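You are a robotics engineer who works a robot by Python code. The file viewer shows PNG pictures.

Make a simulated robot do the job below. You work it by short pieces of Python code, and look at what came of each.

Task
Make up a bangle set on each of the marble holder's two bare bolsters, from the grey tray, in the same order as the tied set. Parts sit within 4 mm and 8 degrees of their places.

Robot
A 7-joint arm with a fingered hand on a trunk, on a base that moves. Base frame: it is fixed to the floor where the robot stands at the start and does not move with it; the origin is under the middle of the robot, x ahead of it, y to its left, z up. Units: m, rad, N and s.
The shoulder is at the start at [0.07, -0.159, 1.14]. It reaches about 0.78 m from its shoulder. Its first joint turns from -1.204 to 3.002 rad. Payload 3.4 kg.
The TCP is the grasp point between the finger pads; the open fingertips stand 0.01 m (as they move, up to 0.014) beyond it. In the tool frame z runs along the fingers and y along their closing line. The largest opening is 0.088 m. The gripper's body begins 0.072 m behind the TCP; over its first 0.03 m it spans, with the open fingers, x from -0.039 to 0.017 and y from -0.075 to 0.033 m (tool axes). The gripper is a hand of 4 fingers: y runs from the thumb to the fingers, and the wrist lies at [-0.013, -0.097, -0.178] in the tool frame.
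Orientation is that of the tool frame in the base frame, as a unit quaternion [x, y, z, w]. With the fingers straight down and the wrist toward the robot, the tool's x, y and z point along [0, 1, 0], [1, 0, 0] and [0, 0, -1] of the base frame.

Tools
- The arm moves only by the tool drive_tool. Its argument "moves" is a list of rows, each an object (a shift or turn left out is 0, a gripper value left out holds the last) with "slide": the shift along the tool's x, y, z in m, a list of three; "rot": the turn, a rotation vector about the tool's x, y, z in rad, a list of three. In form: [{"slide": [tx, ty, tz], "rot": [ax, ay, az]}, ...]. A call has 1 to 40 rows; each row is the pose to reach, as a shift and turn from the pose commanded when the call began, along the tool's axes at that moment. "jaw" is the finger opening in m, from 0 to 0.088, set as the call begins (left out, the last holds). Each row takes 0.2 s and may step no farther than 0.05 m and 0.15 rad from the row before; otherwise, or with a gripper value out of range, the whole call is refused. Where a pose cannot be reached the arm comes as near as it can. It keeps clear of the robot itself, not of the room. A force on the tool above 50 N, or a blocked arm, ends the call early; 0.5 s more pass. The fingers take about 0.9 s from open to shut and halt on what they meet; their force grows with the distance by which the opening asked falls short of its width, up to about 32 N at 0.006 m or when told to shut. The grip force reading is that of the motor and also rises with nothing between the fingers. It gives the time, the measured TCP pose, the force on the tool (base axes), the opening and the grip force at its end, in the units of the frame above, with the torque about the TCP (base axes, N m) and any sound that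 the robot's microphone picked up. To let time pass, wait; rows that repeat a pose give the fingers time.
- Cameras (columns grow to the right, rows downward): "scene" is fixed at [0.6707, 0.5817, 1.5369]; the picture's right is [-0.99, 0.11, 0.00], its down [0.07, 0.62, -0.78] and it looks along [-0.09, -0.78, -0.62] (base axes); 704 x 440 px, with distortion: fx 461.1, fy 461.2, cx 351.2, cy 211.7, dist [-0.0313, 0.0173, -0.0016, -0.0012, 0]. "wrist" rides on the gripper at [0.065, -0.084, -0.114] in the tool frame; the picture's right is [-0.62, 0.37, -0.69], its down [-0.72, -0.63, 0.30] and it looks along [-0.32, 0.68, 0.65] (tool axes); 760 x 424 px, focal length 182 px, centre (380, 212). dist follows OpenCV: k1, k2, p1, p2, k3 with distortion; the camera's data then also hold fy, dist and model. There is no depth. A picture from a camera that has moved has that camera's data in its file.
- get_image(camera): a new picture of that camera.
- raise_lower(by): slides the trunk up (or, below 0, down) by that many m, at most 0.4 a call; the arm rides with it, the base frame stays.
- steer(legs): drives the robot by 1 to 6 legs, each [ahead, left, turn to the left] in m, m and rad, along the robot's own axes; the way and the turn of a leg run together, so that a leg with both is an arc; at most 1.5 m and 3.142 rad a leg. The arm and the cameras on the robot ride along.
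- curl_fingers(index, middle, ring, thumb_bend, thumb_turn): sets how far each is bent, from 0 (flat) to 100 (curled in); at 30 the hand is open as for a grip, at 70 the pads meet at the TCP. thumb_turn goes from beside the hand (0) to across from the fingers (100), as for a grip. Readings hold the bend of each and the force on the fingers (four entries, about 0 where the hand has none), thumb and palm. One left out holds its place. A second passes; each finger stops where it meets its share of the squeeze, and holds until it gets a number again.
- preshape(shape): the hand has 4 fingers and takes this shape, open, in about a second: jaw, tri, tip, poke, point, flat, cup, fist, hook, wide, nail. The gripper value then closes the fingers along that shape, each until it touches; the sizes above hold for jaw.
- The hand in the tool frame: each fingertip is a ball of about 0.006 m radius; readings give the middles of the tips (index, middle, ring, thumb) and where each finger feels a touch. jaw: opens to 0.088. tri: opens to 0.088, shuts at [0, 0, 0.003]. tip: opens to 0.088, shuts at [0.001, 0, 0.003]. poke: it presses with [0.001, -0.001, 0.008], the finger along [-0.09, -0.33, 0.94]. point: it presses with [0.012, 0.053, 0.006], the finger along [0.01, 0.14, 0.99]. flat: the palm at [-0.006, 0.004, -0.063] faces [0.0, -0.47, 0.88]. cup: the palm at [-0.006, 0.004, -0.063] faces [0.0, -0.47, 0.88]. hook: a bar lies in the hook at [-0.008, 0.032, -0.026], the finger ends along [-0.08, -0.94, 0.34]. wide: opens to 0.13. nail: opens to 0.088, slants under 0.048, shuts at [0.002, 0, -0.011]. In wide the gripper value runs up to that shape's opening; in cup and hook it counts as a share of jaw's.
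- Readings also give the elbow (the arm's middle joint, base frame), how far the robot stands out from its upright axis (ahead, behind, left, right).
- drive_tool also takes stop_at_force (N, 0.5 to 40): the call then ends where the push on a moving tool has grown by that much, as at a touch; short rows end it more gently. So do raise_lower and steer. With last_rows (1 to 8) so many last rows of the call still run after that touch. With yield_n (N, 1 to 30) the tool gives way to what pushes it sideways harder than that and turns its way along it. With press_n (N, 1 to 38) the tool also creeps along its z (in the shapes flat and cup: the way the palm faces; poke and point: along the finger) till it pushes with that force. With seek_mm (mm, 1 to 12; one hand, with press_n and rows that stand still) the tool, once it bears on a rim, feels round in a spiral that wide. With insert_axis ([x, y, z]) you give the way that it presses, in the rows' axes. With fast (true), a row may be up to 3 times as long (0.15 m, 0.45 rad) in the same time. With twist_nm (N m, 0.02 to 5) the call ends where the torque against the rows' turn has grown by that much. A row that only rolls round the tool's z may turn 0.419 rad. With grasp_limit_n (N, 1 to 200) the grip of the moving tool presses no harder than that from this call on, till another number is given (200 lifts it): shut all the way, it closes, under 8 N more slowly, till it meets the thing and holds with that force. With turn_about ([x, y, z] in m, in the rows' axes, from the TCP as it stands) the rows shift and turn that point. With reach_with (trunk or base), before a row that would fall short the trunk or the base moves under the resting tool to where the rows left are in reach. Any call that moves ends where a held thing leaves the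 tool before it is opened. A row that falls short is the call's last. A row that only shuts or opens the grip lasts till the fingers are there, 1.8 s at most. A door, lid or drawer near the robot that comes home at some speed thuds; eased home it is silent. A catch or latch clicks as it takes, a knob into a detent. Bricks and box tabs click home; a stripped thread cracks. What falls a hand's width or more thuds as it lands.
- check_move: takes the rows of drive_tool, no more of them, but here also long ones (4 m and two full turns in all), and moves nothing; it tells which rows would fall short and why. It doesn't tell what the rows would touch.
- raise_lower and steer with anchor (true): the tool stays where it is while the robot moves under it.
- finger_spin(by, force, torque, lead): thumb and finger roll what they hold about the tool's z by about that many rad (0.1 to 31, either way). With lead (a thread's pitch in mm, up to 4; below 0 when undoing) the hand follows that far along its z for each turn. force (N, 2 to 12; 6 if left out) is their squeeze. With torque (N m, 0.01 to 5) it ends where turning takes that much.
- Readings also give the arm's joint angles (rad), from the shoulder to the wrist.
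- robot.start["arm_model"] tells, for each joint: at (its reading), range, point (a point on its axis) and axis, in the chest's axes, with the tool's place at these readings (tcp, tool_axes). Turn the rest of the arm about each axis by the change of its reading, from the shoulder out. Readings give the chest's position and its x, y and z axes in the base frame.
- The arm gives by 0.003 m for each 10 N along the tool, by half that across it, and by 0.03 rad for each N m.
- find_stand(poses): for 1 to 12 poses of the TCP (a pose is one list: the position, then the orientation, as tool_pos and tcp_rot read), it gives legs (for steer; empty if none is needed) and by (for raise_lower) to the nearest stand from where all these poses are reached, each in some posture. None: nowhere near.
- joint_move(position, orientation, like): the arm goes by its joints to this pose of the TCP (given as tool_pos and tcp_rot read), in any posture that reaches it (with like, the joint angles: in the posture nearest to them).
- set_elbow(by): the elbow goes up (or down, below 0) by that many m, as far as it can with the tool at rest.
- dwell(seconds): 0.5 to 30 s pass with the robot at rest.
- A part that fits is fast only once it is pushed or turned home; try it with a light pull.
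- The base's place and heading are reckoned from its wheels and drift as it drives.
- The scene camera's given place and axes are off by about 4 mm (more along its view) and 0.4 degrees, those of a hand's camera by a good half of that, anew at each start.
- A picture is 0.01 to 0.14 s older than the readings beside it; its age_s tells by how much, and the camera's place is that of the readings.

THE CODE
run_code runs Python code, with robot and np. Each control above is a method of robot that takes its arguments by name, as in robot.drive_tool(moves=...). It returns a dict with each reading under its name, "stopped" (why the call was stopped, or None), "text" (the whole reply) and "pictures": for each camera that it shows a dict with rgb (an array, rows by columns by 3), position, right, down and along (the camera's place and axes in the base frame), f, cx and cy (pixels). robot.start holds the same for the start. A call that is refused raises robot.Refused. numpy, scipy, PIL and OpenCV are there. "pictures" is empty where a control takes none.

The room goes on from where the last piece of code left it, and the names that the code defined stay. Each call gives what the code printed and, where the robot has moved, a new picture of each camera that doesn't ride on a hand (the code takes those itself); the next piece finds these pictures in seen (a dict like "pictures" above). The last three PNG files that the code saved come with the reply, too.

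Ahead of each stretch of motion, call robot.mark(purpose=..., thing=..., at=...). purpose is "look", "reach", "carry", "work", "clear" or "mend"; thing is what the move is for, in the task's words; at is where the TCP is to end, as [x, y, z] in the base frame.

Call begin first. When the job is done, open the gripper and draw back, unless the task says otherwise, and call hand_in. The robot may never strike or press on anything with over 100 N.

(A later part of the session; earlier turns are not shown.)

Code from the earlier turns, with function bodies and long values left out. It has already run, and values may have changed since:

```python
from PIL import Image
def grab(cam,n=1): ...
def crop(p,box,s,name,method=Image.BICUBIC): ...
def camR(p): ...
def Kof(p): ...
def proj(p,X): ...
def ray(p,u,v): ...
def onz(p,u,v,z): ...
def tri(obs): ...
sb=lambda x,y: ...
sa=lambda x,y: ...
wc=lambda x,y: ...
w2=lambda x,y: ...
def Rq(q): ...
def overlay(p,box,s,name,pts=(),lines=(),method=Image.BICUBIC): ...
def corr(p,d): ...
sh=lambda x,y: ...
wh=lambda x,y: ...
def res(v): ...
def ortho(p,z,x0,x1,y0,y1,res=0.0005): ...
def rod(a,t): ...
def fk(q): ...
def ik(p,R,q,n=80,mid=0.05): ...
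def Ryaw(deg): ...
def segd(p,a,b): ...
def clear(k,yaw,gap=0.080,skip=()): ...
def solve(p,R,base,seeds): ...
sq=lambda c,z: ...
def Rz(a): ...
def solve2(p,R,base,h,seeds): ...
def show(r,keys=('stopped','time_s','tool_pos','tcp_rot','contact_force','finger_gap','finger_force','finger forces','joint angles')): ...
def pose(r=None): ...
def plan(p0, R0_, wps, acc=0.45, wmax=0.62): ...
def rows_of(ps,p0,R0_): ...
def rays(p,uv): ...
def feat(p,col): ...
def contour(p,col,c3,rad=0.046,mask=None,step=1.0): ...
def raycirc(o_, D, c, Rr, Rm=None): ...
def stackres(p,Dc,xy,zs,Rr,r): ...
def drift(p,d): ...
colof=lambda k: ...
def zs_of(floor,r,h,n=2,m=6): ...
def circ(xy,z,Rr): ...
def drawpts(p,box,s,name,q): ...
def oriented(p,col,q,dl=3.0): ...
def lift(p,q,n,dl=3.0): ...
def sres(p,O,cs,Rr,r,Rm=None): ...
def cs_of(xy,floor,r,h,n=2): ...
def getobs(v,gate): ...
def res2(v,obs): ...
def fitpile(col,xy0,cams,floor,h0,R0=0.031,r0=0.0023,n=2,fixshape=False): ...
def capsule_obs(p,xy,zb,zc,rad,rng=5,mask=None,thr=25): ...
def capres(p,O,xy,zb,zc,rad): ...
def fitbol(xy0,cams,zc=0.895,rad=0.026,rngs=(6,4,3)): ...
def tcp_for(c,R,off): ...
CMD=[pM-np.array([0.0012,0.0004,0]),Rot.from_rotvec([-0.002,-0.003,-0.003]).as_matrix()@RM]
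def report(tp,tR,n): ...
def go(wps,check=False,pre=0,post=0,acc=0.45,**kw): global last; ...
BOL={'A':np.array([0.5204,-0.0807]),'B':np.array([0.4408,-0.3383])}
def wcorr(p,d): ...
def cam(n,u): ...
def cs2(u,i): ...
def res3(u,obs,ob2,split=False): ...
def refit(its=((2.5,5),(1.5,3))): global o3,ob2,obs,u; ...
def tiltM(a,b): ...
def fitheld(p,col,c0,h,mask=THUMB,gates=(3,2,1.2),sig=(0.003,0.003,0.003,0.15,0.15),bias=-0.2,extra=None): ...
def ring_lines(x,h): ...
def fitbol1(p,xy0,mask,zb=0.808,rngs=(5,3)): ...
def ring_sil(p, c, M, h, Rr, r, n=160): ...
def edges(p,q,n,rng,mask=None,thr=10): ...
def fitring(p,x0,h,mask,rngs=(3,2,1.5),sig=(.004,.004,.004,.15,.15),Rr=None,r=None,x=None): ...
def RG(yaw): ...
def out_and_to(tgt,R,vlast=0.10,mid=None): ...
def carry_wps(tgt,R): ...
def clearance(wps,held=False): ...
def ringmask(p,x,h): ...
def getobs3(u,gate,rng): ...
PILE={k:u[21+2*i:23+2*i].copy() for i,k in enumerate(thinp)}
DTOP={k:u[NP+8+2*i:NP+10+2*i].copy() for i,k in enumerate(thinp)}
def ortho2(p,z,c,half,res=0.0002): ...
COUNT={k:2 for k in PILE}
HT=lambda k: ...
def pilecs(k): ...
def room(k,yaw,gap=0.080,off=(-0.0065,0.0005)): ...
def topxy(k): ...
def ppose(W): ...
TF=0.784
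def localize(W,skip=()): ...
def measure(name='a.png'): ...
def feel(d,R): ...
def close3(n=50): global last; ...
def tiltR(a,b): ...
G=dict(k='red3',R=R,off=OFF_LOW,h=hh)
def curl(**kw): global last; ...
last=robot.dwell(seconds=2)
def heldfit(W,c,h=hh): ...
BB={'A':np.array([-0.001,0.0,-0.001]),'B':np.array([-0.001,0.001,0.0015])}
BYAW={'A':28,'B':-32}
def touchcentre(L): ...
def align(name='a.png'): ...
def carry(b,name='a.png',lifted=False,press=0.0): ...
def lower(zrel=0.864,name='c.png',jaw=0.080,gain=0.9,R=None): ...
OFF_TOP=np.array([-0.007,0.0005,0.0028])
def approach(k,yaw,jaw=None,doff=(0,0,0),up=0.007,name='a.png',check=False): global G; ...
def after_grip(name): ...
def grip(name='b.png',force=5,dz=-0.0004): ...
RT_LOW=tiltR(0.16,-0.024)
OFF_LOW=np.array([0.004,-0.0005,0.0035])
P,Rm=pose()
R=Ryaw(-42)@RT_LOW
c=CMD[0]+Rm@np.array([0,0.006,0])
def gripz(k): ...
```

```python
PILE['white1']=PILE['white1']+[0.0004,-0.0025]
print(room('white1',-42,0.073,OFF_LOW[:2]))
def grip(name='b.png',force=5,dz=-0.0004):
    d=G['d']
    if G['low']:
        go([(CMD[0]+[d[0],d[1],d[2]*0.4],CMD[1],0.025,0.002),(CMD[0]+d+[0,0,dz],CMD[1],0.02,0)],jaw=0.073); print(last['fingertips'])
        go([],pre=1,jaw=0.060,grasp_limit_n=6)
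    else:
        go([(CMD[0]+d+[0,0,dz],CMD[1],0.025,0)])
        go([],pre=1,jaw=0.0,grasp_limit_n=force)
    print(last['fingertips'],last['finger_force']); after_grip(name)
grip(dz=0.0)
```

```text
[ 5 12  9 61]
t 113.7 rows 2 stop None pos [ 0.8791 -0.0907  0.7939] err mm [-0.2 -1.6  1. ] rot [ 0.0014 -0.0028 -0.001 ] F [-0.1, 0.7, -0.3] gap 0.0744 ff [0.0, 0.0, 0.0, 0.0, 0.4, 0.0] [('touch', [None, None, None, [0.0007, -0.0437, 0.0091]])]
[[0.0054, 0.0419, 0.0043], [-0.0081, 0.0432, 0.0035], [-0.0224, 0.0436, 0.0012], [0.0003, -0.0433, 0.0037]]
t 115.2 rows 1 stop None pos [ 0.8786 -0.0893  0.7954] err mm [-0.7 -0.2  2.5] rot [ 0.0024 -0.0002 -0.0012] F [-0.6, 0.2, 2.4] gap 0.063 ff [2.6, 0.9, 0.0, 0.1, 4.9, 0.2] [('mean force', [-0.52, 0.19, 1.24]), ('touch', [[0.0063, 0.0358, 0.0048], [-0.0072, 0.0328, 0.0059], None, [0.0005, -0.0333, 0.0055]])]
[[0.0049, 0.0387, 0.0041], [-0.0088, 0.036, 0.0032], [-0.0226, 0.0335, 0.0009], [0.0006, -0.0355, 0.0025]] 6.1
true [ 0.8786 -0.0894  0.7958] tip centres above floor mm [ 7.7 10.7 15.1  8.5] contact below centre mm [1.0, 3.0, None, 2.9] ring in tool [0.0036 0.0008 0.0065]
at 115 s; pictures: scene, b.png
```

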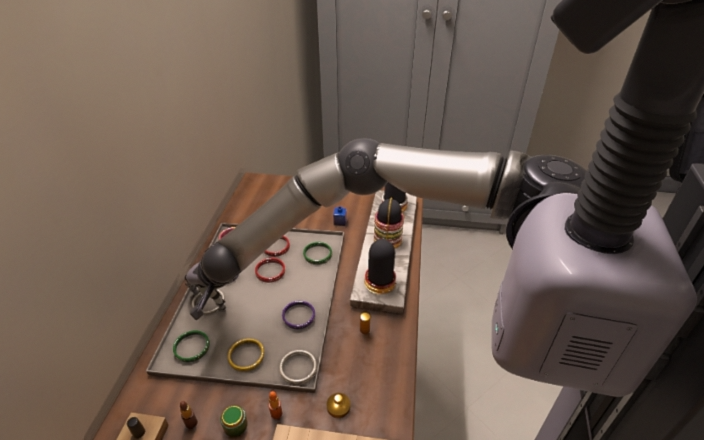

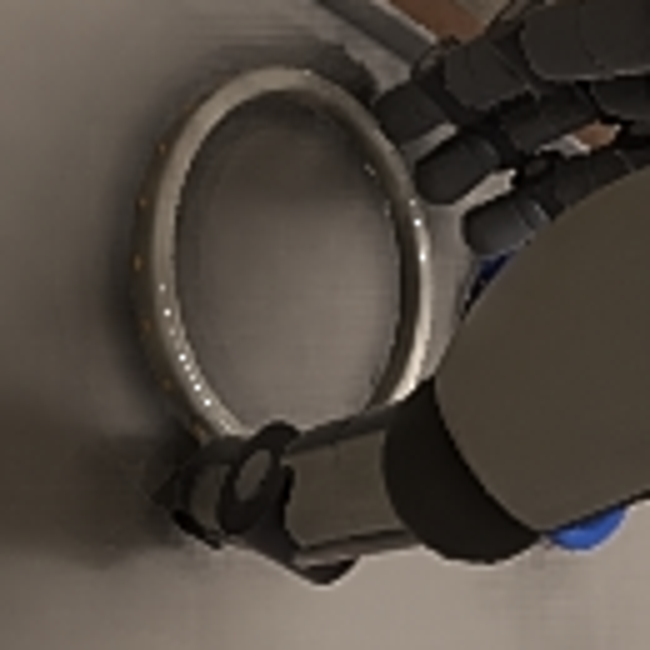

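```python
RT_LOW=tiltR(0.10,-0.04); OFF_LOW=np.array([0.003,-0.002,0.0035])
R=Ryaw(-42)@RT_LOW; c=CMD[0]+CMD[1]@np.array([0.0005,0.002,0]); c[2]=CMD[0][2]+0.0007
go([(c,R,0.01,0)],pre=2,jaw=0.073); print(last['fingertips'],last['bend'])
G.update(R=R,off=OFF_LOW,RT=RT_LOW)
curl(index=55)
after_grip('b.png')
```

```text
t 117.3 rows 4 stop None pos [ 0.8807 -0.0909  0.7945] err mm [-0.4 -0.9  0.9] rot [ 0.0021  0.0023 -0.0002] F [0.5, 0.4, 0.2] gap 0.073 ff [0.1, 0.1, 0.0, 0.0, 0.3, 0.0] [('touch', [None, None, None, [0.0016, -0.0449, 0.0086]])]
[[0.0051, 0.0422, 0.004], [-0.0094, 0.0421, 0.0035], [-0.0234, 0.0424, 0.002], [-0.0005, -0.0421, 0.0038]] [37.0, 37.0, 38.0, 37.0, 98.0]
t 118.6 rows 0 stop None pos [ 0.8807 -0.0911  0.7943] err mm [-0.4 -1.1  0.7] rot [-0.0016  0.0007 -0.0001] F [0.5, -0.4, -0.4] gap 0.0608 ff [1.4, 0.0, 0.0, 0.0, 1.3, 0.0] [('mean force', [-0.01, 0.03, 0.18]), ('touch', [[0.0057, 0.0274, 0.005], None, None, [0.0001, -0.0381, 0.0033]])]
bend [45.0, 37.0, 37.0, 38.0, 98.0] tips [[0.0059, 0.0322, 0.0044], [-0.0094, 0.0421, 0.0035], [-0.0227, 0.0431, 0.0007], [0.0003, -0.043, 0.0019]] motor 0.7
true [ 0.881  -0.0902  0.7956] tip centres above floor mm [ 7.8 10.6 14.8  8. ] contact below centre mm [0.8, None, None, 1.2] ring in tool [ 0.0031 -0.0057  0.0062]
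at 119 s; pictures: scene, b.png
```

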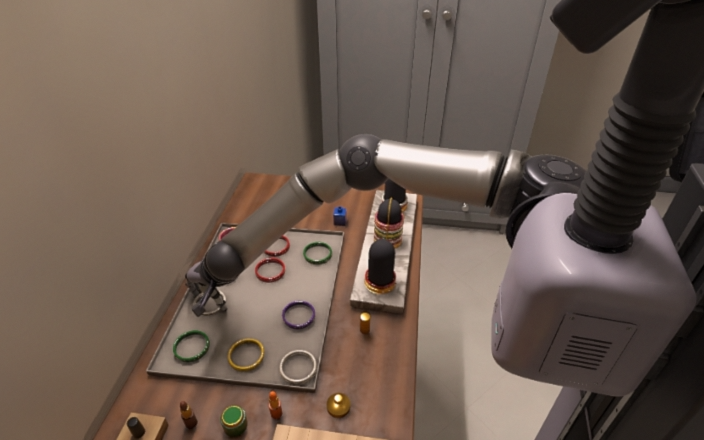

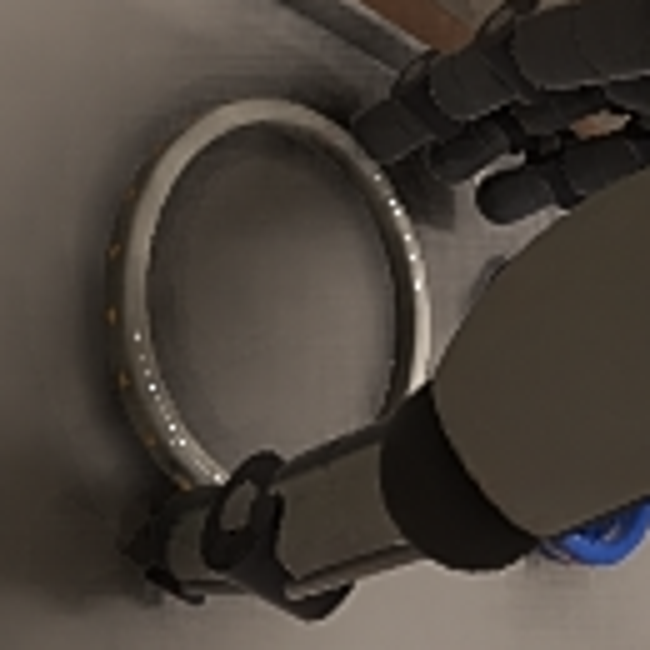

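```python
go([(CMD[0]+[0,0,-0.0022],CMD[1],0.008,0)],pre=2,post=1)
print(last['fingertips'],last['bend'])
after_grip('b.png')
print(heldfit(G['Wg'],G['c']))
```

```text
t 119.7 rows 5 stop None pos [ 0.8812 -0.0909  0.7933] err mm [ 0.1 -0.9  1.9] rot [ 0.0003  0.0015 -0.0002] F [1.0, 0.6, 3.3] gap 0.0612 ff [1.6, 0.0, 0.1, 0.0, 3.6, 0.0] [('touch', [[0.0058, 0.0292, 0.0046], None, None, [0.0018, -0.0453, 0.006]])]
[[0.0059, 0.0322, 0.0044], [-0.0094, 0.0421, 0.0035], [-0.0227, 0.0431, 0.0007], [-0.0001, -0.0444, 0.0014]] [46.0, 37.0, 37.0, 38.0, 98.0]
true [ 0.8809 -0.0907  0.795 ] tip centres above floor mm [ 7.2 10.  14.1  8. ] contact below centre mm [0.3, None, None, 4.8] ring in tool [ 0.004  -0.0084  0.0054]
(array([ 0.0046, -0.0073,  0.0045]), array([0.014, 0.001]), 0.14, 0.92)
at 120 s; pictures: scene, b.png
```

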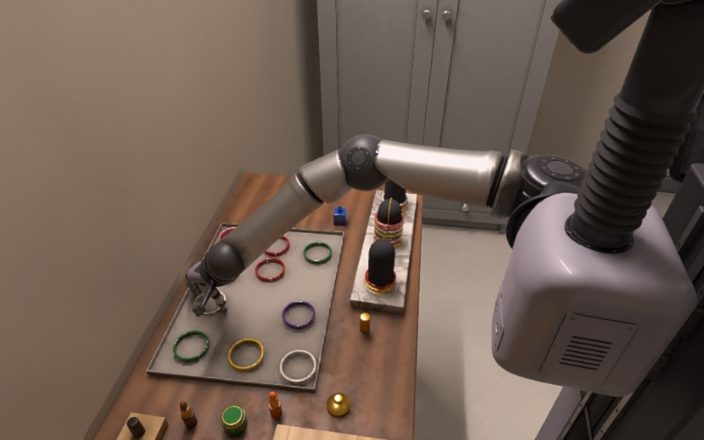

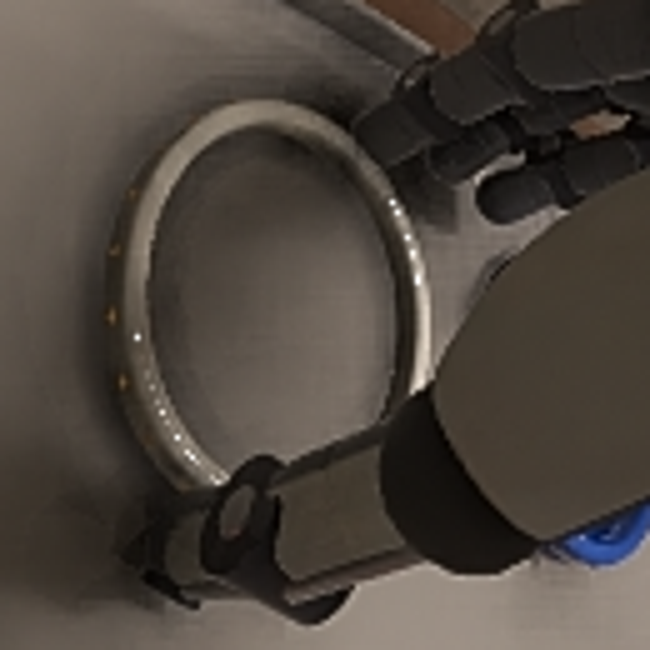

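```python
robot.mark(purpose='carry',thing='white bangle to the left bolster',at=[0.52,-0.08,0.863])
p0=CMD[0].copy()
go([(p0+[0,0,0.005],CMD[1],0.015,0.001),(p0+[0,0,0.013],CMD[1],0.03,0)],acc=0.2,post=1)
print(last['fingertips'],last['bend'])
Wh1=grab('wrist',3); crop(Wh1,(300,190,430,320),5,'b.png'); print(heldfit(Wh1,[0.004,-0.006,0.005]))
```

```text
t 121.1 rows 5 stop None pos [ 0.8813 -0.0901  0.8052] err mm [ 0.2 -0.1  0.8] rot [-0.0005  0.0033 -0.0002] F [-0.2, 0.5, 0.1] gap 0.061 ff [1.4, 0.0, 0.1, 0.0, 1.4, 0.0] [('touch', [[0.0059, 0.0266, 0.005], None, None, [0.0007, -0.0387, 0.0033]])]
[[0.0059, 0.0322, 0.0044], [-0.0094, 0.0421, 0.0035], [-0.0227, 0.0431, 0.0007], [-0.0001, -0.0444, 0.0014]] [46.0, 37.0, 37.0, 38.0, 98.0]
(array([ 0.0044, -0.0071,  0.0051]), array([0.007, 0.001]), 0.17, 0.98)
at 121 s; pictures: scene, b.png
```

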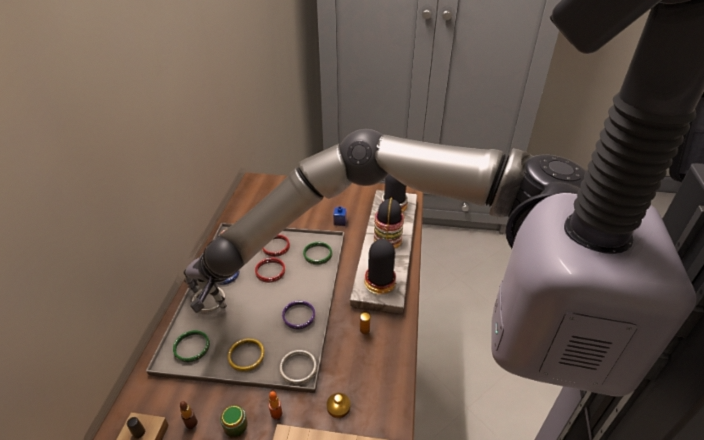

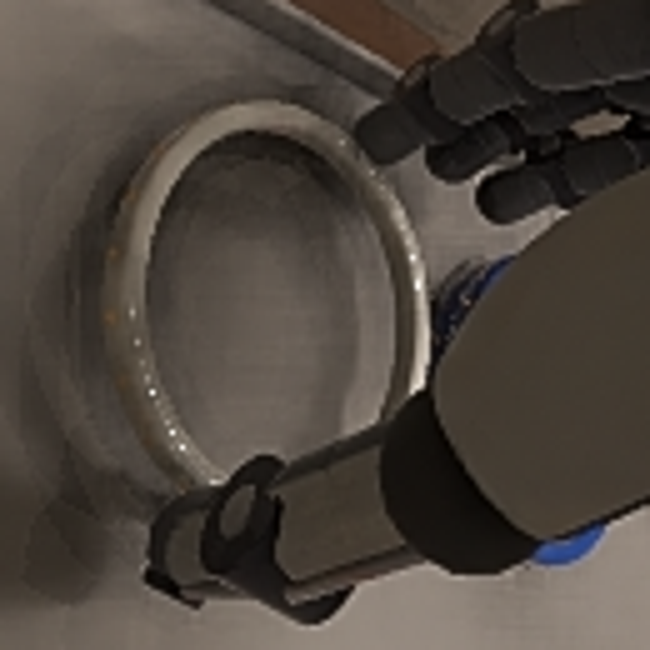

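```python
last=robot.dwell(seconds=1.5); report(*CMD,0)
Wh2=grab('wrist',3)
print(heldfit(Wh2,[0.004,-0.006,0.005]))
d=np.abs(Wh1['rgb'].astype(int)-Wh2['rgb']).clip(0,60).astype(np.uint8)*4
Image.fromarray(np.hstack([Wh2['rgb'][190:320,300:430],d[190:320,300:430]])).resize((1300,650),Image.BICUBIC).save('b.png')
```

```text
t 122.6 rows 0 stop None pos [ 0.8815 -0.09    0.805 ] err mm [0.4 0.  0.6] rot [-0.0005  0.0033 -0.0002] F [0.2, 0.9, -0.4] gap 0.061 ff [1.4, 0.1, 0.1, 0.0, 1.4, 0.0] [('mean force', [0.11, 0.07, -0.07]), ('touch', [[0.0067, 0.0271, 0.0051], None, None, [-0.0005, -0.0387, 0.0037]])]
(array([ 0.0044, -0.0071,  0.0052]), array([0.008, 0.002]), 0.17, 0.99)
at 123 s; pictures: scene, b.png
```

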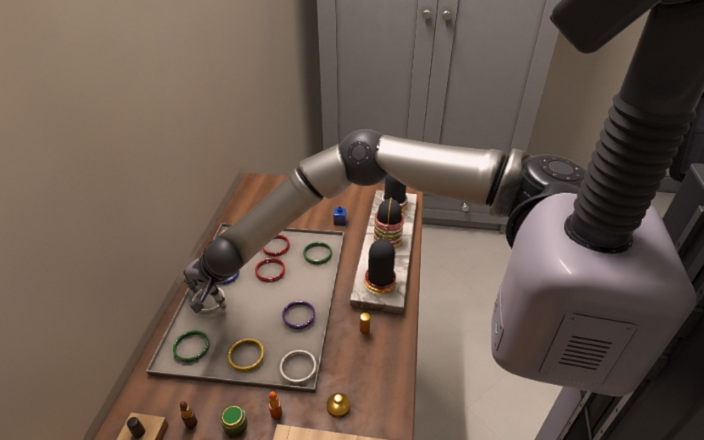

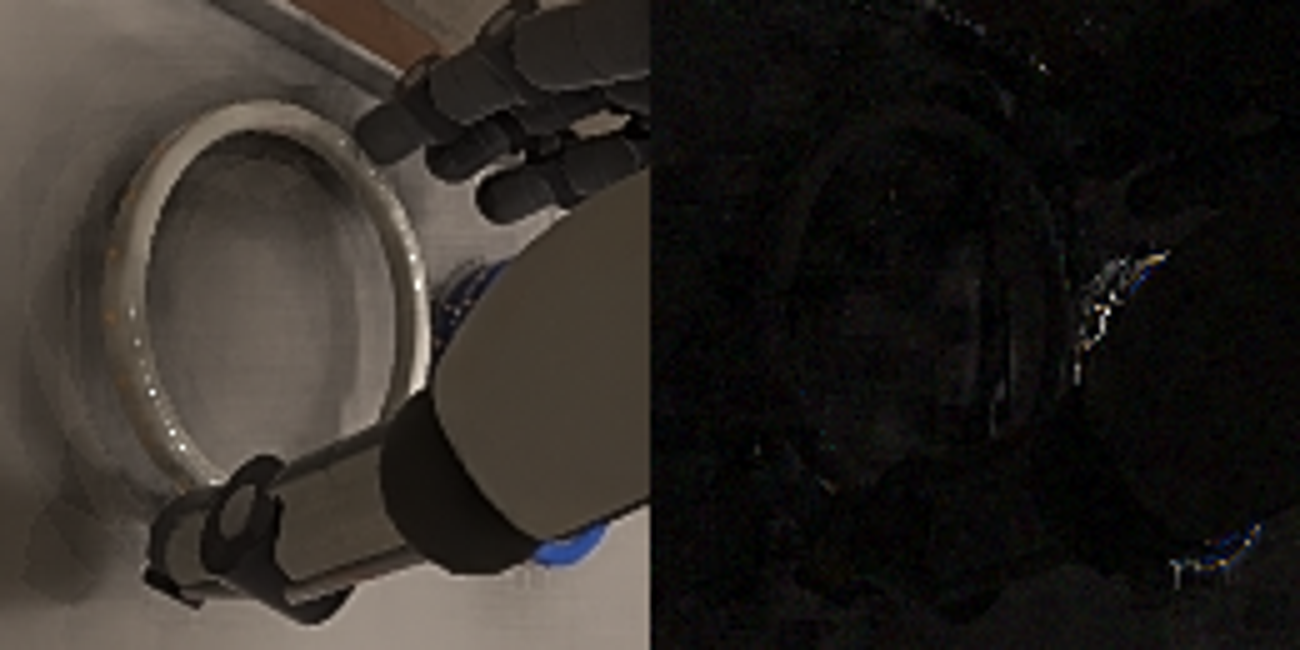

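```python
G['c']=np.array([0.0040,-0.0065,0.0055]); BB['A']=np.array([-0.001,-0.0005,0.001]); BB['B']=np.array([-0.001,-0.001,0.001])
carry('A',lifted=True)
```

```text
clear {'A': -1, 'B': 206, 'M': 73}
t 126.8 rows 14 stop None pos [ 0.5289 -0.0812  0.9258] err mm [ 0.8 -0.5  2.7] rot [ 0.003   0.0027 -0.0011] F [0.4, -0.4, 0.0] gap 0.0609 ff [1.3, 0.0, 0.0, 0.0, 1.4, 0.0] [('touch', [[0.0059, 0.0273, 0.0055], None, None, [0.0004, -0.038, 0.0032]])]
ring tool [ 0.0042 -0.0078  0.0042] tilt [0.01 0.02] touch c [ 0.0026 -0.0052] fit 0.16 0.93 | bolster [ 0.5192 -0.0804  0.8926] 63 | bolster-ring mm [-0.1 -0.3] bias [0.4 0.2 3.1]
at 127 s; pictures: scene, a.png
```

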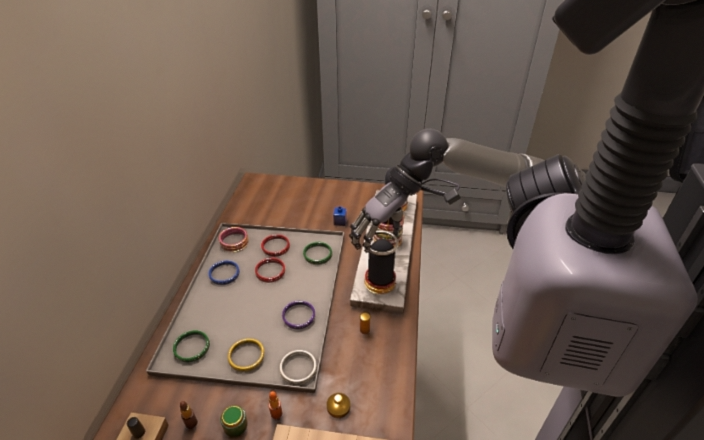

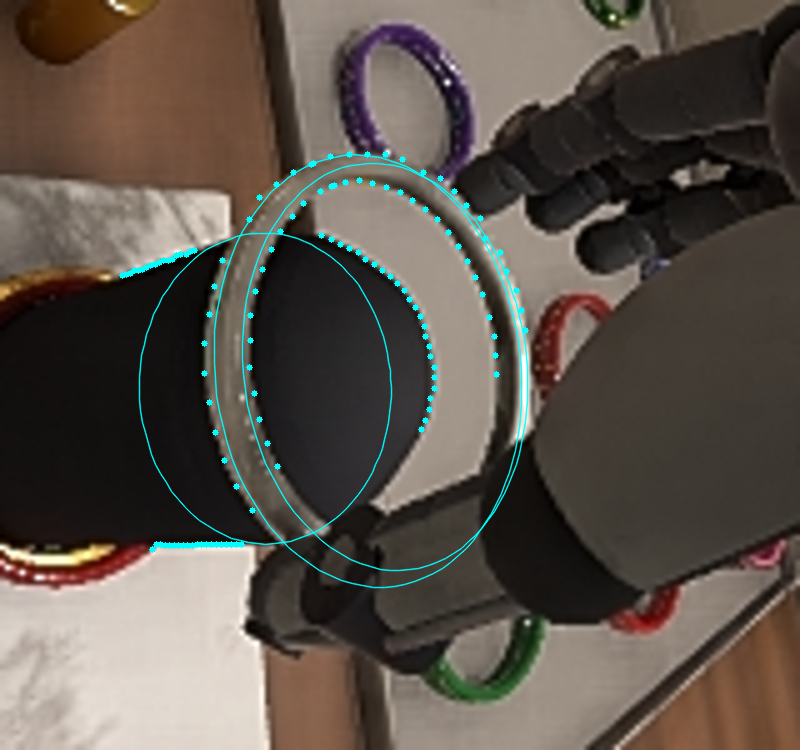

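```python
G['dal']=G['dal']+[-0.0009,0]
ok=lower(0.868)
for y in (0,10,20,30,40): print(y,room('red2',y,0.08,OFF_TOP[:2]),room('red1',y,0.08,OFF_TOP[:2]))
BIAS=np.array([0.001,0.0,0.001])
if ok: approach('red2',22)
```

```text
t 128.7 rows 6 stop None pos [ 0.5272 -0.082   0.8646] err mm [-0.  -1.1 -0.3] rot [ 0.002   0.001  -0.0011] F [-0.4, 0.6, 0.2] gap 0.0608 ff [1.1, 0.0, 0.1, 0.0, 1.4, 0.0] [('touch', [[0.0058, 0.0273, 0.0049], None, None, [-0.0002, -0.0393, 0.0029]])]
low: bolster-ring mm [-0.2  0.9] 2 z 0.8655
t 129.9 rows 1 stop None pos [ 0.5274 -0.0818  0.8649] err mm [ 0.2 -0.9 -0. ] rot [ 0.002   0.001  -0.0011] F [0.3, -0.5, -0.7] gap 0.0794 ff [0.0, 0.1, 0.1, 0.0, 0.0, 0.1] [('mean force', [-0.13, -0.29, 0.27])]
0 [20 17 18 39] [27 19 15 19]
10 [25 19 15 33] [28 24 15 23]
20 [32 22 14 30] [20 30 18 30]
30 [39 28 17 29] [12 26 23 24]
40 [47 34 21 23] [ 5 18 30 18]
room [33 23 15 29] clear {'A': 5, 'B': 188, 'M': 70}
t 133.8 rows 13 stop None pos [ 0.751  -0.1547  0.8041] err mm [ 0.8 -1.   0.4] rot [0.0006 0.0017 0.0048] F [-0.3, 0.9, 0.9] gap 0.0794 ff [0.1, 0.0, 0.0, 0.0, 0.0, 0.0] []
true [ 0.7518 -0.153   0.8039] true-cmd [1.6 0.7 0.2] true-reading [ 0.8  1.7 -0.2] {'green1': 153, 'red1': 271, 'red2': 129, 'purple': 416, 'green2': 115, 'yellow': 195} | ring-map mm [-0.6 -0.2] 0.26 0.75 | move mm [-1.2 -0.9 -6.2]
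at 134 s; pictures: scene, c.png, a.png
```

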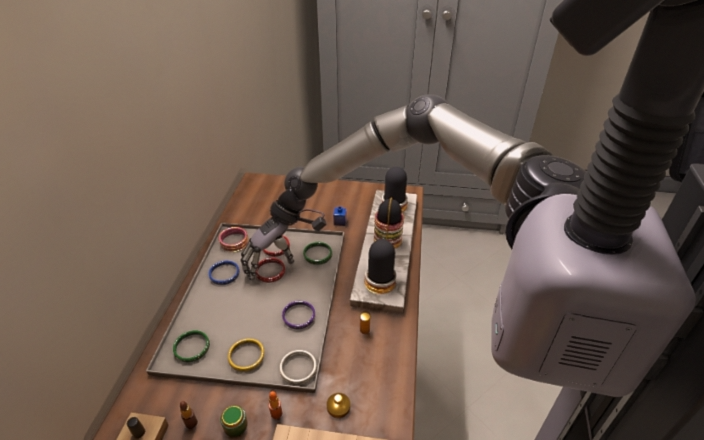

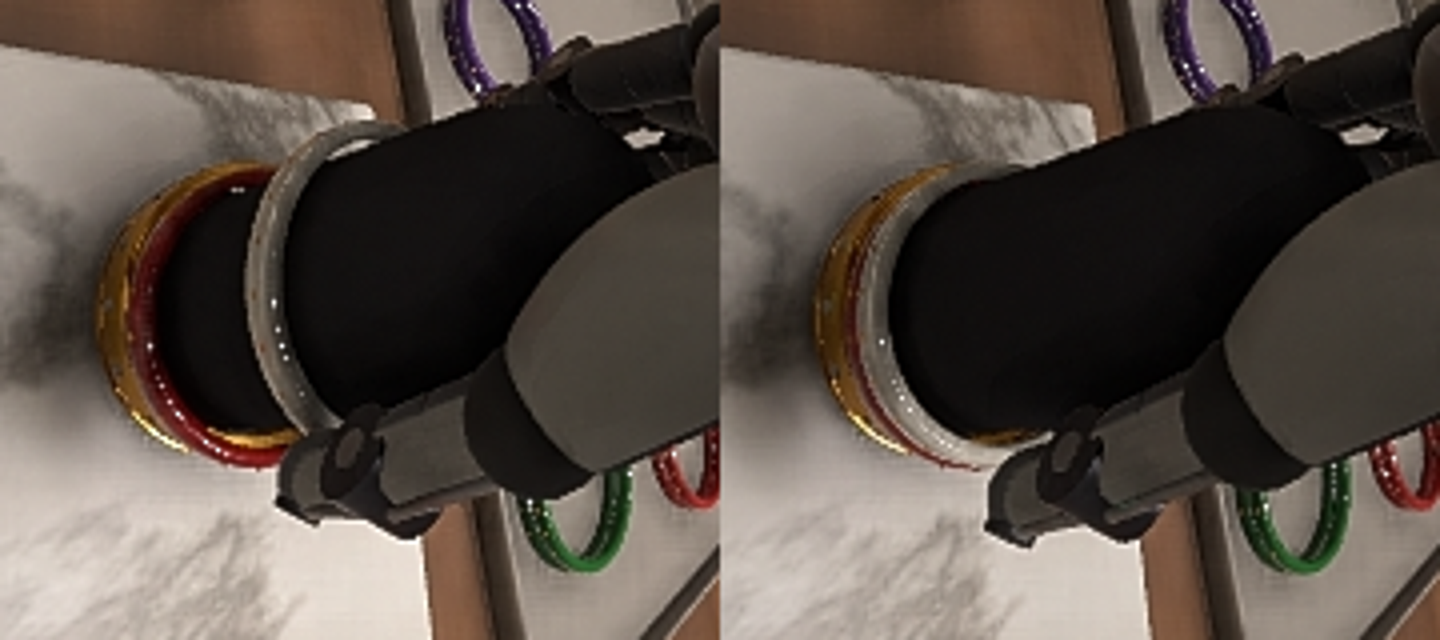

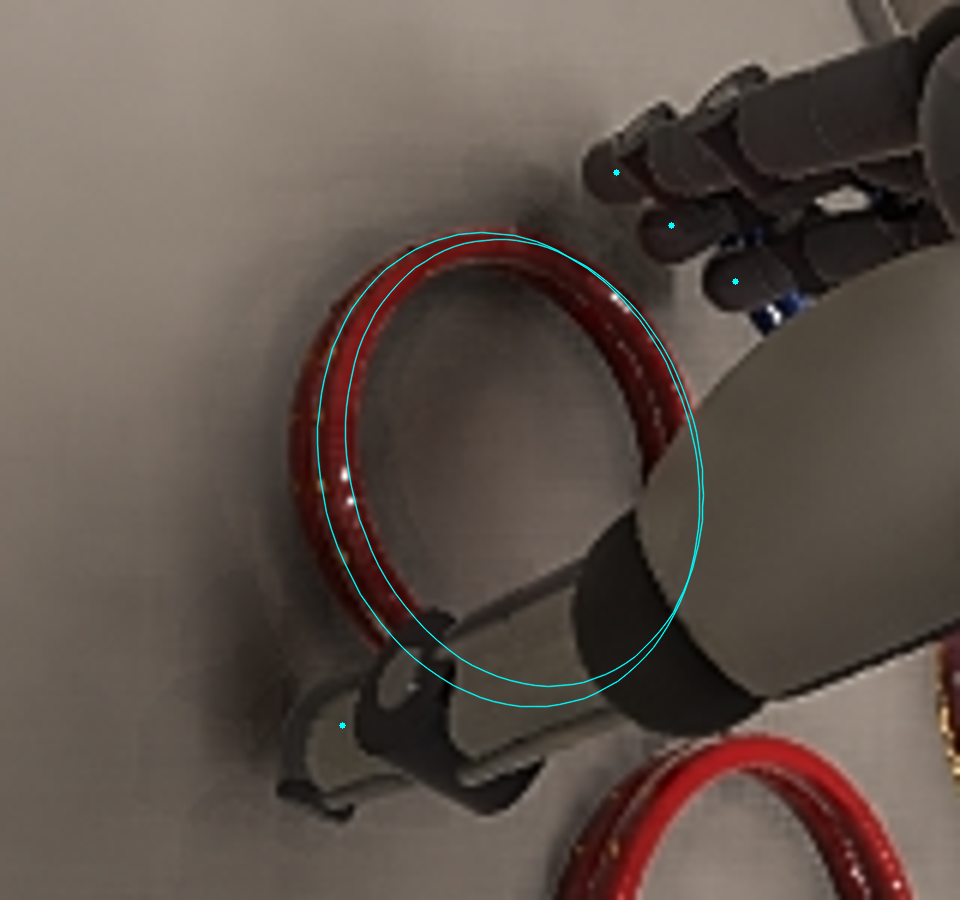

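```python
def good():
    ff=last['finger forces']; T=last.get('touch') or [None]*4; tp=np.array(last['fingertips']); dn=pose()[1].T@[0,0,-1.]
    if T[3] is None or sum(t is not None for t in T[:3])<1: return False
    below=[(np.array(t)-f)@dn for t,f in zip(T,tp) if t is not None]
    return ff[4]>1.0 and np.median(below)<0.0015 and max(below)<0.003
grip()
if good(): carry('A')
```

```text
t 134.6 rows 2 stop None pos [ 0.7506 -0.1554  0.7989] err mm [ 1.6 -0.8  1.8] rot [0.0006 0.0017 0.0048] F [-0.5, 0.4, 0.5] gap 0.0794 ff [0.0, 0.0, 0.1, 0.1, 0.1, 0.0] []
t 136.1 rows 1 stop None pos [ 0.7504 -0.1556  0.7987] err mm [ 1.4 -1.   1.6] rot [0.0006 0.0017 0.0048] F [-0.4, 0.5, -0.3] gap 0.0652 ff [0.3, 0.1, 0.4, 0.0, 0.8, 0.0] [('mean force', [0.11, -0.03, -0.02]), ('touch', [[0.0016, 0.0306, 0.0031], None, [-0.0208, 0.0272, 0.0003], [0.0007, -0.0351, 0.0023]])]
[[0.005, 0.0346, 0.0035], [-0.0092, 0.0375, 0.0028], [-0.0229, 0.0334, 0.0008], [0.0001, -0.041, 0.0028]] 4.9
true [ 0.7502 -0.1545  0.7985] tip centres above floor mm [11.9 11.3 12.  11.2] contact below centre mm [-0.0, None, -0.6, -0.6] ring in tool [-0.0048 -0.0025  0.0031]
at 136 s; pictures: scene, b.png
```

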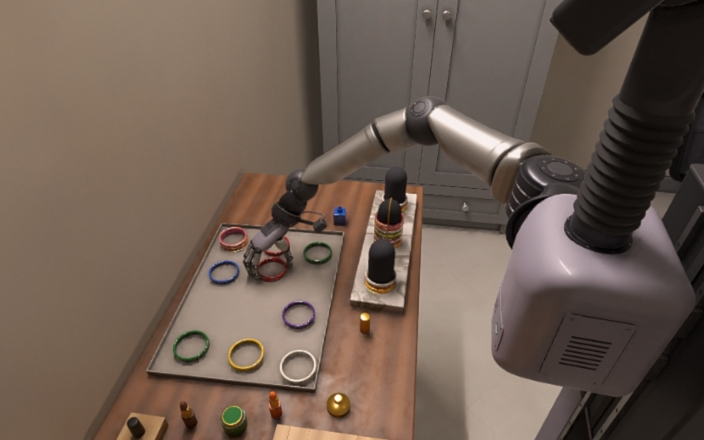

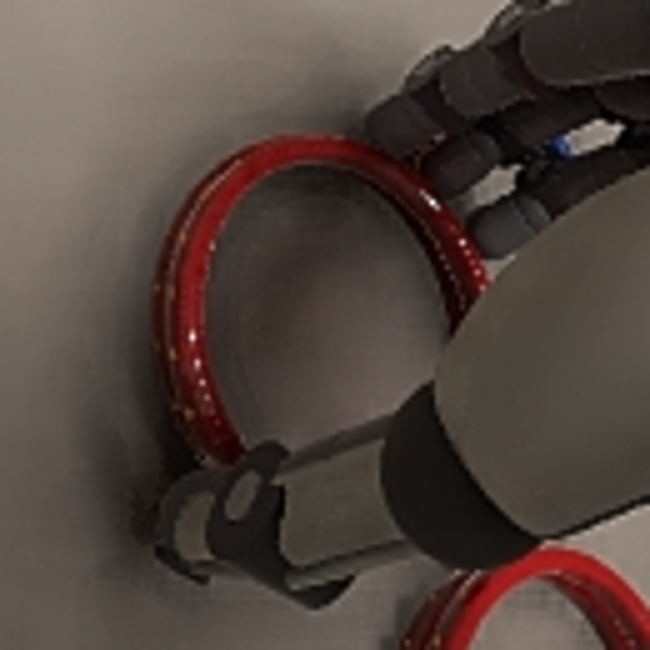

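```python
def carry(b,name='a.png',lifted=False,pre=0):
    k=G['k']; R=Ryaw(BYAW[b])@G['RT']; G['b']=b
    tgt=tcp_for([*BOL[b],0.919],R,G['c'])-BB[b]
    WP=carry_wps(tgt,R)[1 if lifted else 0:]; print('clear',clearance(WP,True))
    robot.mark(purpose='carry',thing=colof(k)+' bangle to the '+{'A':'left','B':'right'}[b]+' bolster',at=[float(tgt[0]),float(tgt[1]),0.863])
    go(WP,pre=pre)
    if last['stopped'] or max(last['finger forces'])<0.8: print('LOST?'); return False
    COUNT[k]-=1; align(name); return True
G['c']=np.array([-0.0065,-0.001,0.003]); BB['A']=np.array([0.0003,0.0,0.0015])
carry('A',pre=2)
crop(grab('scene',2),(160,140,430,390),3,'b.png')
```

```text
clear {'A': 4, 'B': 199, 'M': 74}
t 140.3 rows 14 stop None pos [ 0.5195 -0.0762  0.9229] err mm [ 1.9 -1.   1.8] rot [-0.0033  0.0006 -0.0028] F [0.9, -0.6, -0.9] gap 0.0605 ff [2.2, 1.3, 1.5, 0.1, 4.4, 0.1] [('touch', [[0.0036, 0.0308, 0.003], [-0.0087, 0.0318, 0.0043], [-0.0207, 0.029, 0.0002], [0.0004, -0.0342, 0.0021]])]
ring tool [-0.0072 -0.0022  0.004 ] tilt [0.05 0.  ] touch c [-0.0061 -0.0011] fit 0.24 0.84 | bolster [ 0.5194 -0.0817  0.892 ] 31 | bolster-ring mm [-1.8  1.4] bias [ 2.8 -0.3  1.3]
at 140 s; pictures: scene, a.png, b.png
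```

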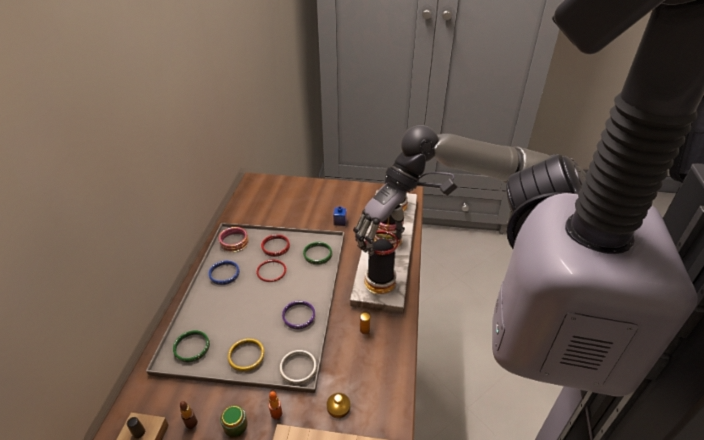

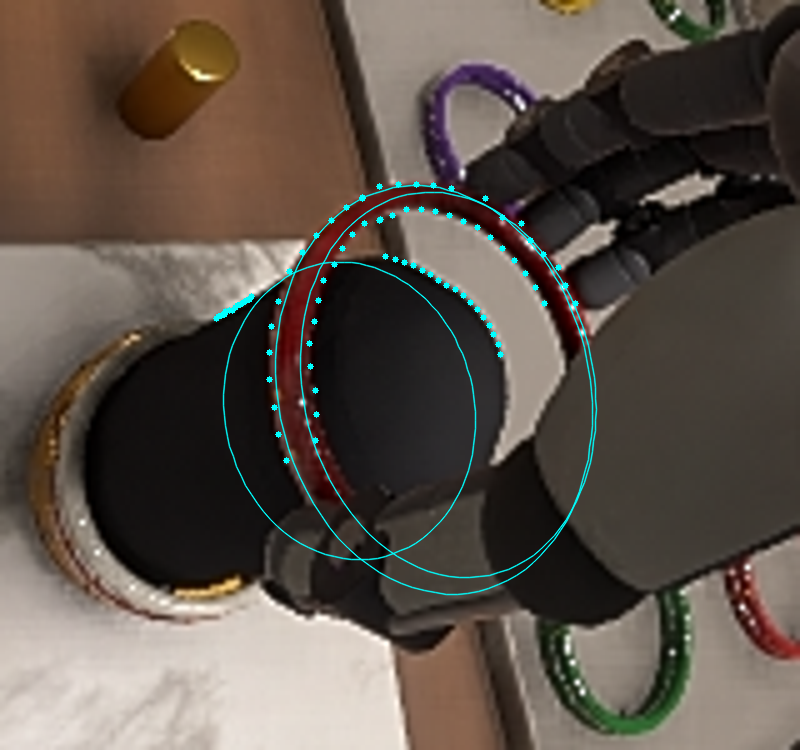

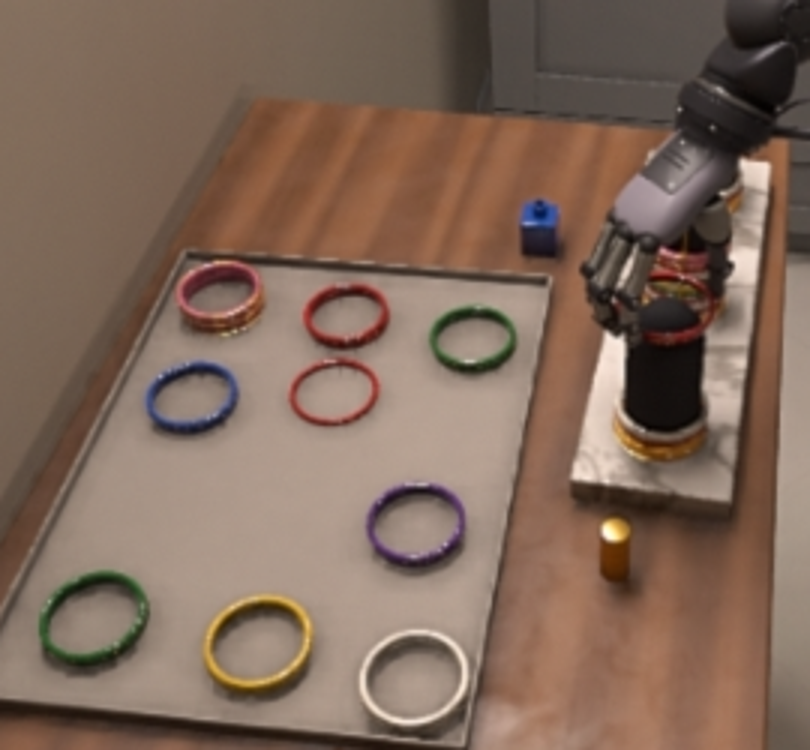

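```python
RT_LOW=tiltR(0.10,-0.032); OFF_LOW=np.array([0.003,-0.0025,0.0035])
def gripz(k):
    n=COUNT[k]; h=HT(k)
    if h>.008: return max(TF+(n-.5)*h,TF+0.0080)
    return TF+(0.0103 if n==2 else 0.0066)
ok=lower(0.862,gain=0.8)
for y in (-40,-30,-20,-10): print(y,room('red2',y,0.08,OFF_LOW[:2]))
if ok: approach('red2',-15)
```

```text
t 142.0 rows 6 stop None pos [ 0.5174 -0.0757  0.8618] err mm [ 1.2 -1.7  1.1] rot [-0.0016 -0.0004 -0.0028] F [1.2, -0.5, 0.7] gap 0.0603 ff [2.3, 1.4, 1.6, 0.1, 4.3, 0.0] [('touch', [[0.0033, 0.0316, 0.0026], [-0.0088, 0.0322, 0.0025], [-0.0214, 0.0294, 0.0001], [-0.0001, -0.0331, 0.002]])]
low: bolster-ring mm [1.  0.8] 0 z 0.8615
t 143.3 rows 1 stop None pos [ 0.5173 -0.076   0.8618] err mm [ 1.1 -2.   1.1] rot [-0.0016 -0.0004 -0.0028] F [0.4, -0.1, 0.5] gap 0.0811 ff [0.1, 0.0, 0.0, 0.0, 0.0, 0.1] [('mean force', [0.08, 0.12, 0.09])]
-40 [29 18  3 60]
-30 [22 27 13 52]
-20 [17 25 22 46]
-10 [15 19 26 40]
room [15 22 27 42] clear {'A': 9, 'B': 174, 'M': 72}
t 147.4 rows 15 stop None pos [ 0.7561 -0.1621  0.8008] err mm [1.2 0.  0.3] rot [ 0.0025 -0.      0.002 ] F [0.2, -0.3, 0.2] gap 0.0811 ff [0.0, 0.0, 0.0, 0.0, 0.0, 0.0] []
true [ 0.7564 -0.1616  0.8012] true-cmd [1.5 0.5 0.7] true-reading [0.3 0.5 0.4] {'green1': 124, 'red1': 71, 'blue': 123, 'green2': 31} | ring-map mm [-2.6 -1.1] 0.18 0.88 | move mm [-3.  -1.6 -6.7]
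at 147 s; pictures: scene, c.png, a.png
```

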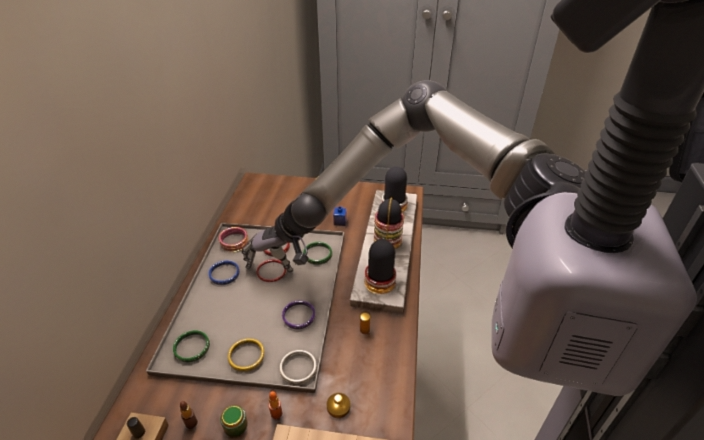

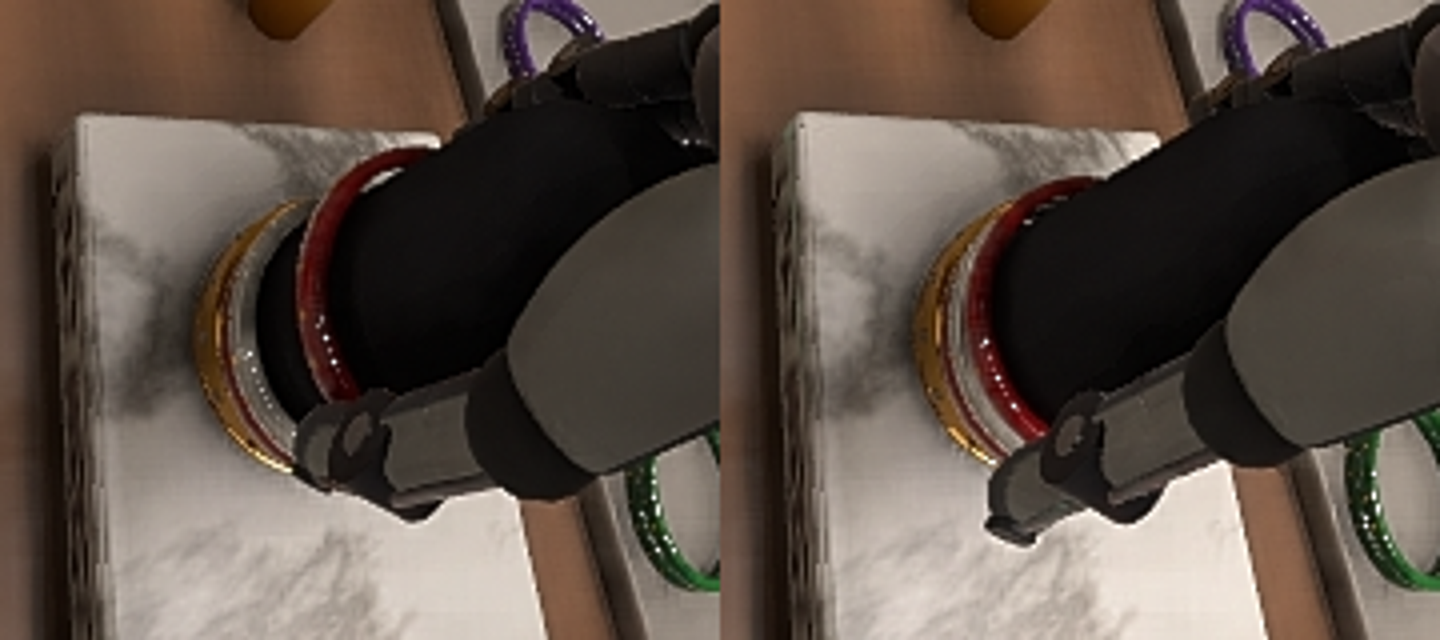

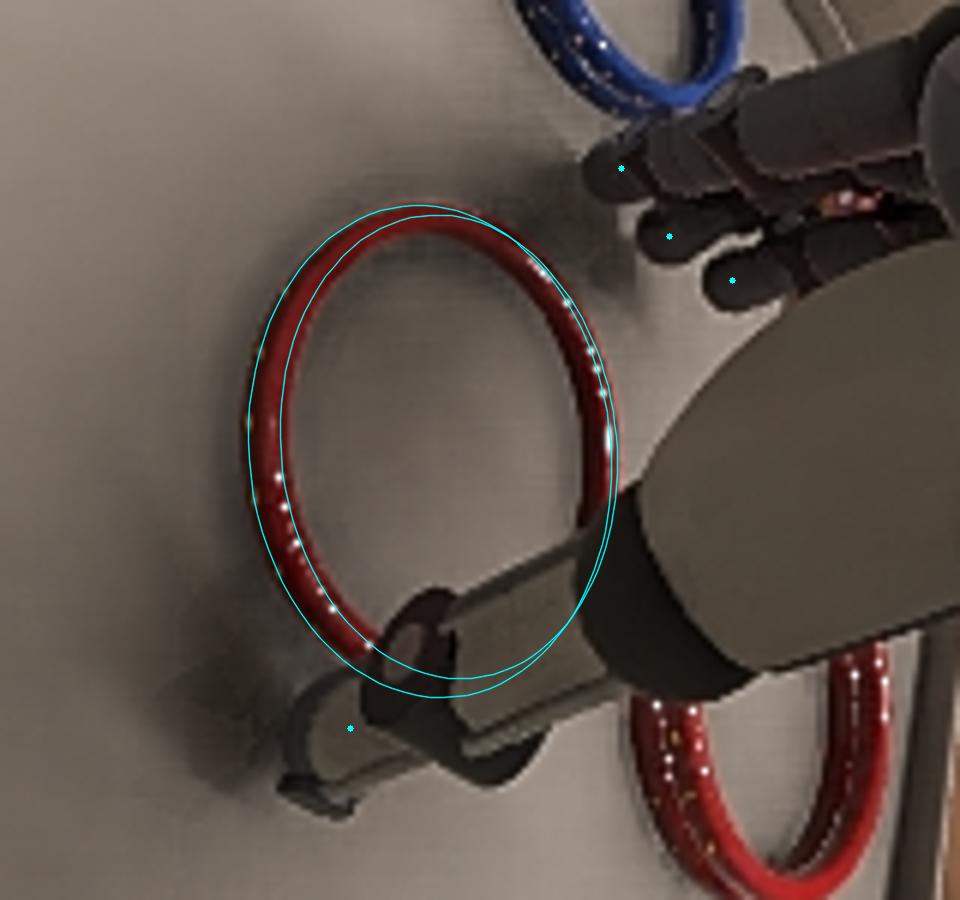

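```python
def grip(name='b.png',force=5,dz=None):
    d=G['d']
    if G['low']:
        go([(CMD[0]+[d[0],d[1],d[2]*0.4],CMD[1],0.025,0.002),(CMD[0]+d+[0,0,-0.0008 if dz is None else dz],CMD[1],0.02,0)],jaw=G.get('jaw',0.076),grasp_limit_n=6); print(last['fingertips'])
        curl(index=58)
    else:
        go([(CMD[0]+d+[0,0,-0.0010 if dz is None else dz],CMD[1],0.025,0)])
        go([],pre=1,jaw=0.0,grasp_limit_n=force)
    print(last['fingertips'],last['finger_force']); after_grip(name)
grip()
```

```text
t 148.7 rows 3 stop None pos [ 0.7531 -0.1643  0.7952] err mm [ 1.2 -0.6  2.2] rot [ 0.0029  0.0026 -0.0009] F [-0.8, 0.6, 3.7] gap 0.0774 ff [0.1, 0.0, 0.0, 0.0, 3.0, 0.0] [('touch', [None, None, None, [0.0031, -0.0439, 0.0104]])]
[[0.0051, 0.0415, 0.005], [-0.0091, 0.0433, 0.0035], [-0.0225, 0.0455, 0.0008], [-0.0002, -0.0377, 0.0042]]
t 149.8 rows 0 stop None pos [ 0.7538 -0.1631  0.7926] err mm [ 1.9  0.6 -0.4] rot [-0.0003  0.0005  0.0048] F [1.1, -0.4, 1.3] gap 0.0672 ff [0.8, 0.0, 0.1, 0.1, 0.8, 0.1] [('mean force', [0.61, 0.01, 1.58]), ('touch', [[0.006, 0.0373, 0.0099], None, None, [-0.0001, -0.045, 0.0089]])]
bend [38.0, 36.0, 35.0, 33.0, 98.0] tips [[0.0065, 0.0369, 0.0061], [-0.0089, 0.0445, 0.0033], [-0.0225, 0.0455, 0.0008], [-0.0003, -0.0436, 0.0022]] motor 0.5
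[[0.0065, 0.0369, 0.0061], [-0.0089, 0.0445, 0.0033], [-0.0225, 0.0455, 0.0008], [-0.0003, -0.0436, 0.0022]] 0.5
true [ 0.7542 -0.1639  0.7945] tip centres above floor mm [ 4.9  9.4 13.2  7. ] contact below centre mm [3.7, None, None, 6.7] ring in tool [ 0.0033 -0.0043  0.0052]
at 150 s; pictures: scene, b.png
```

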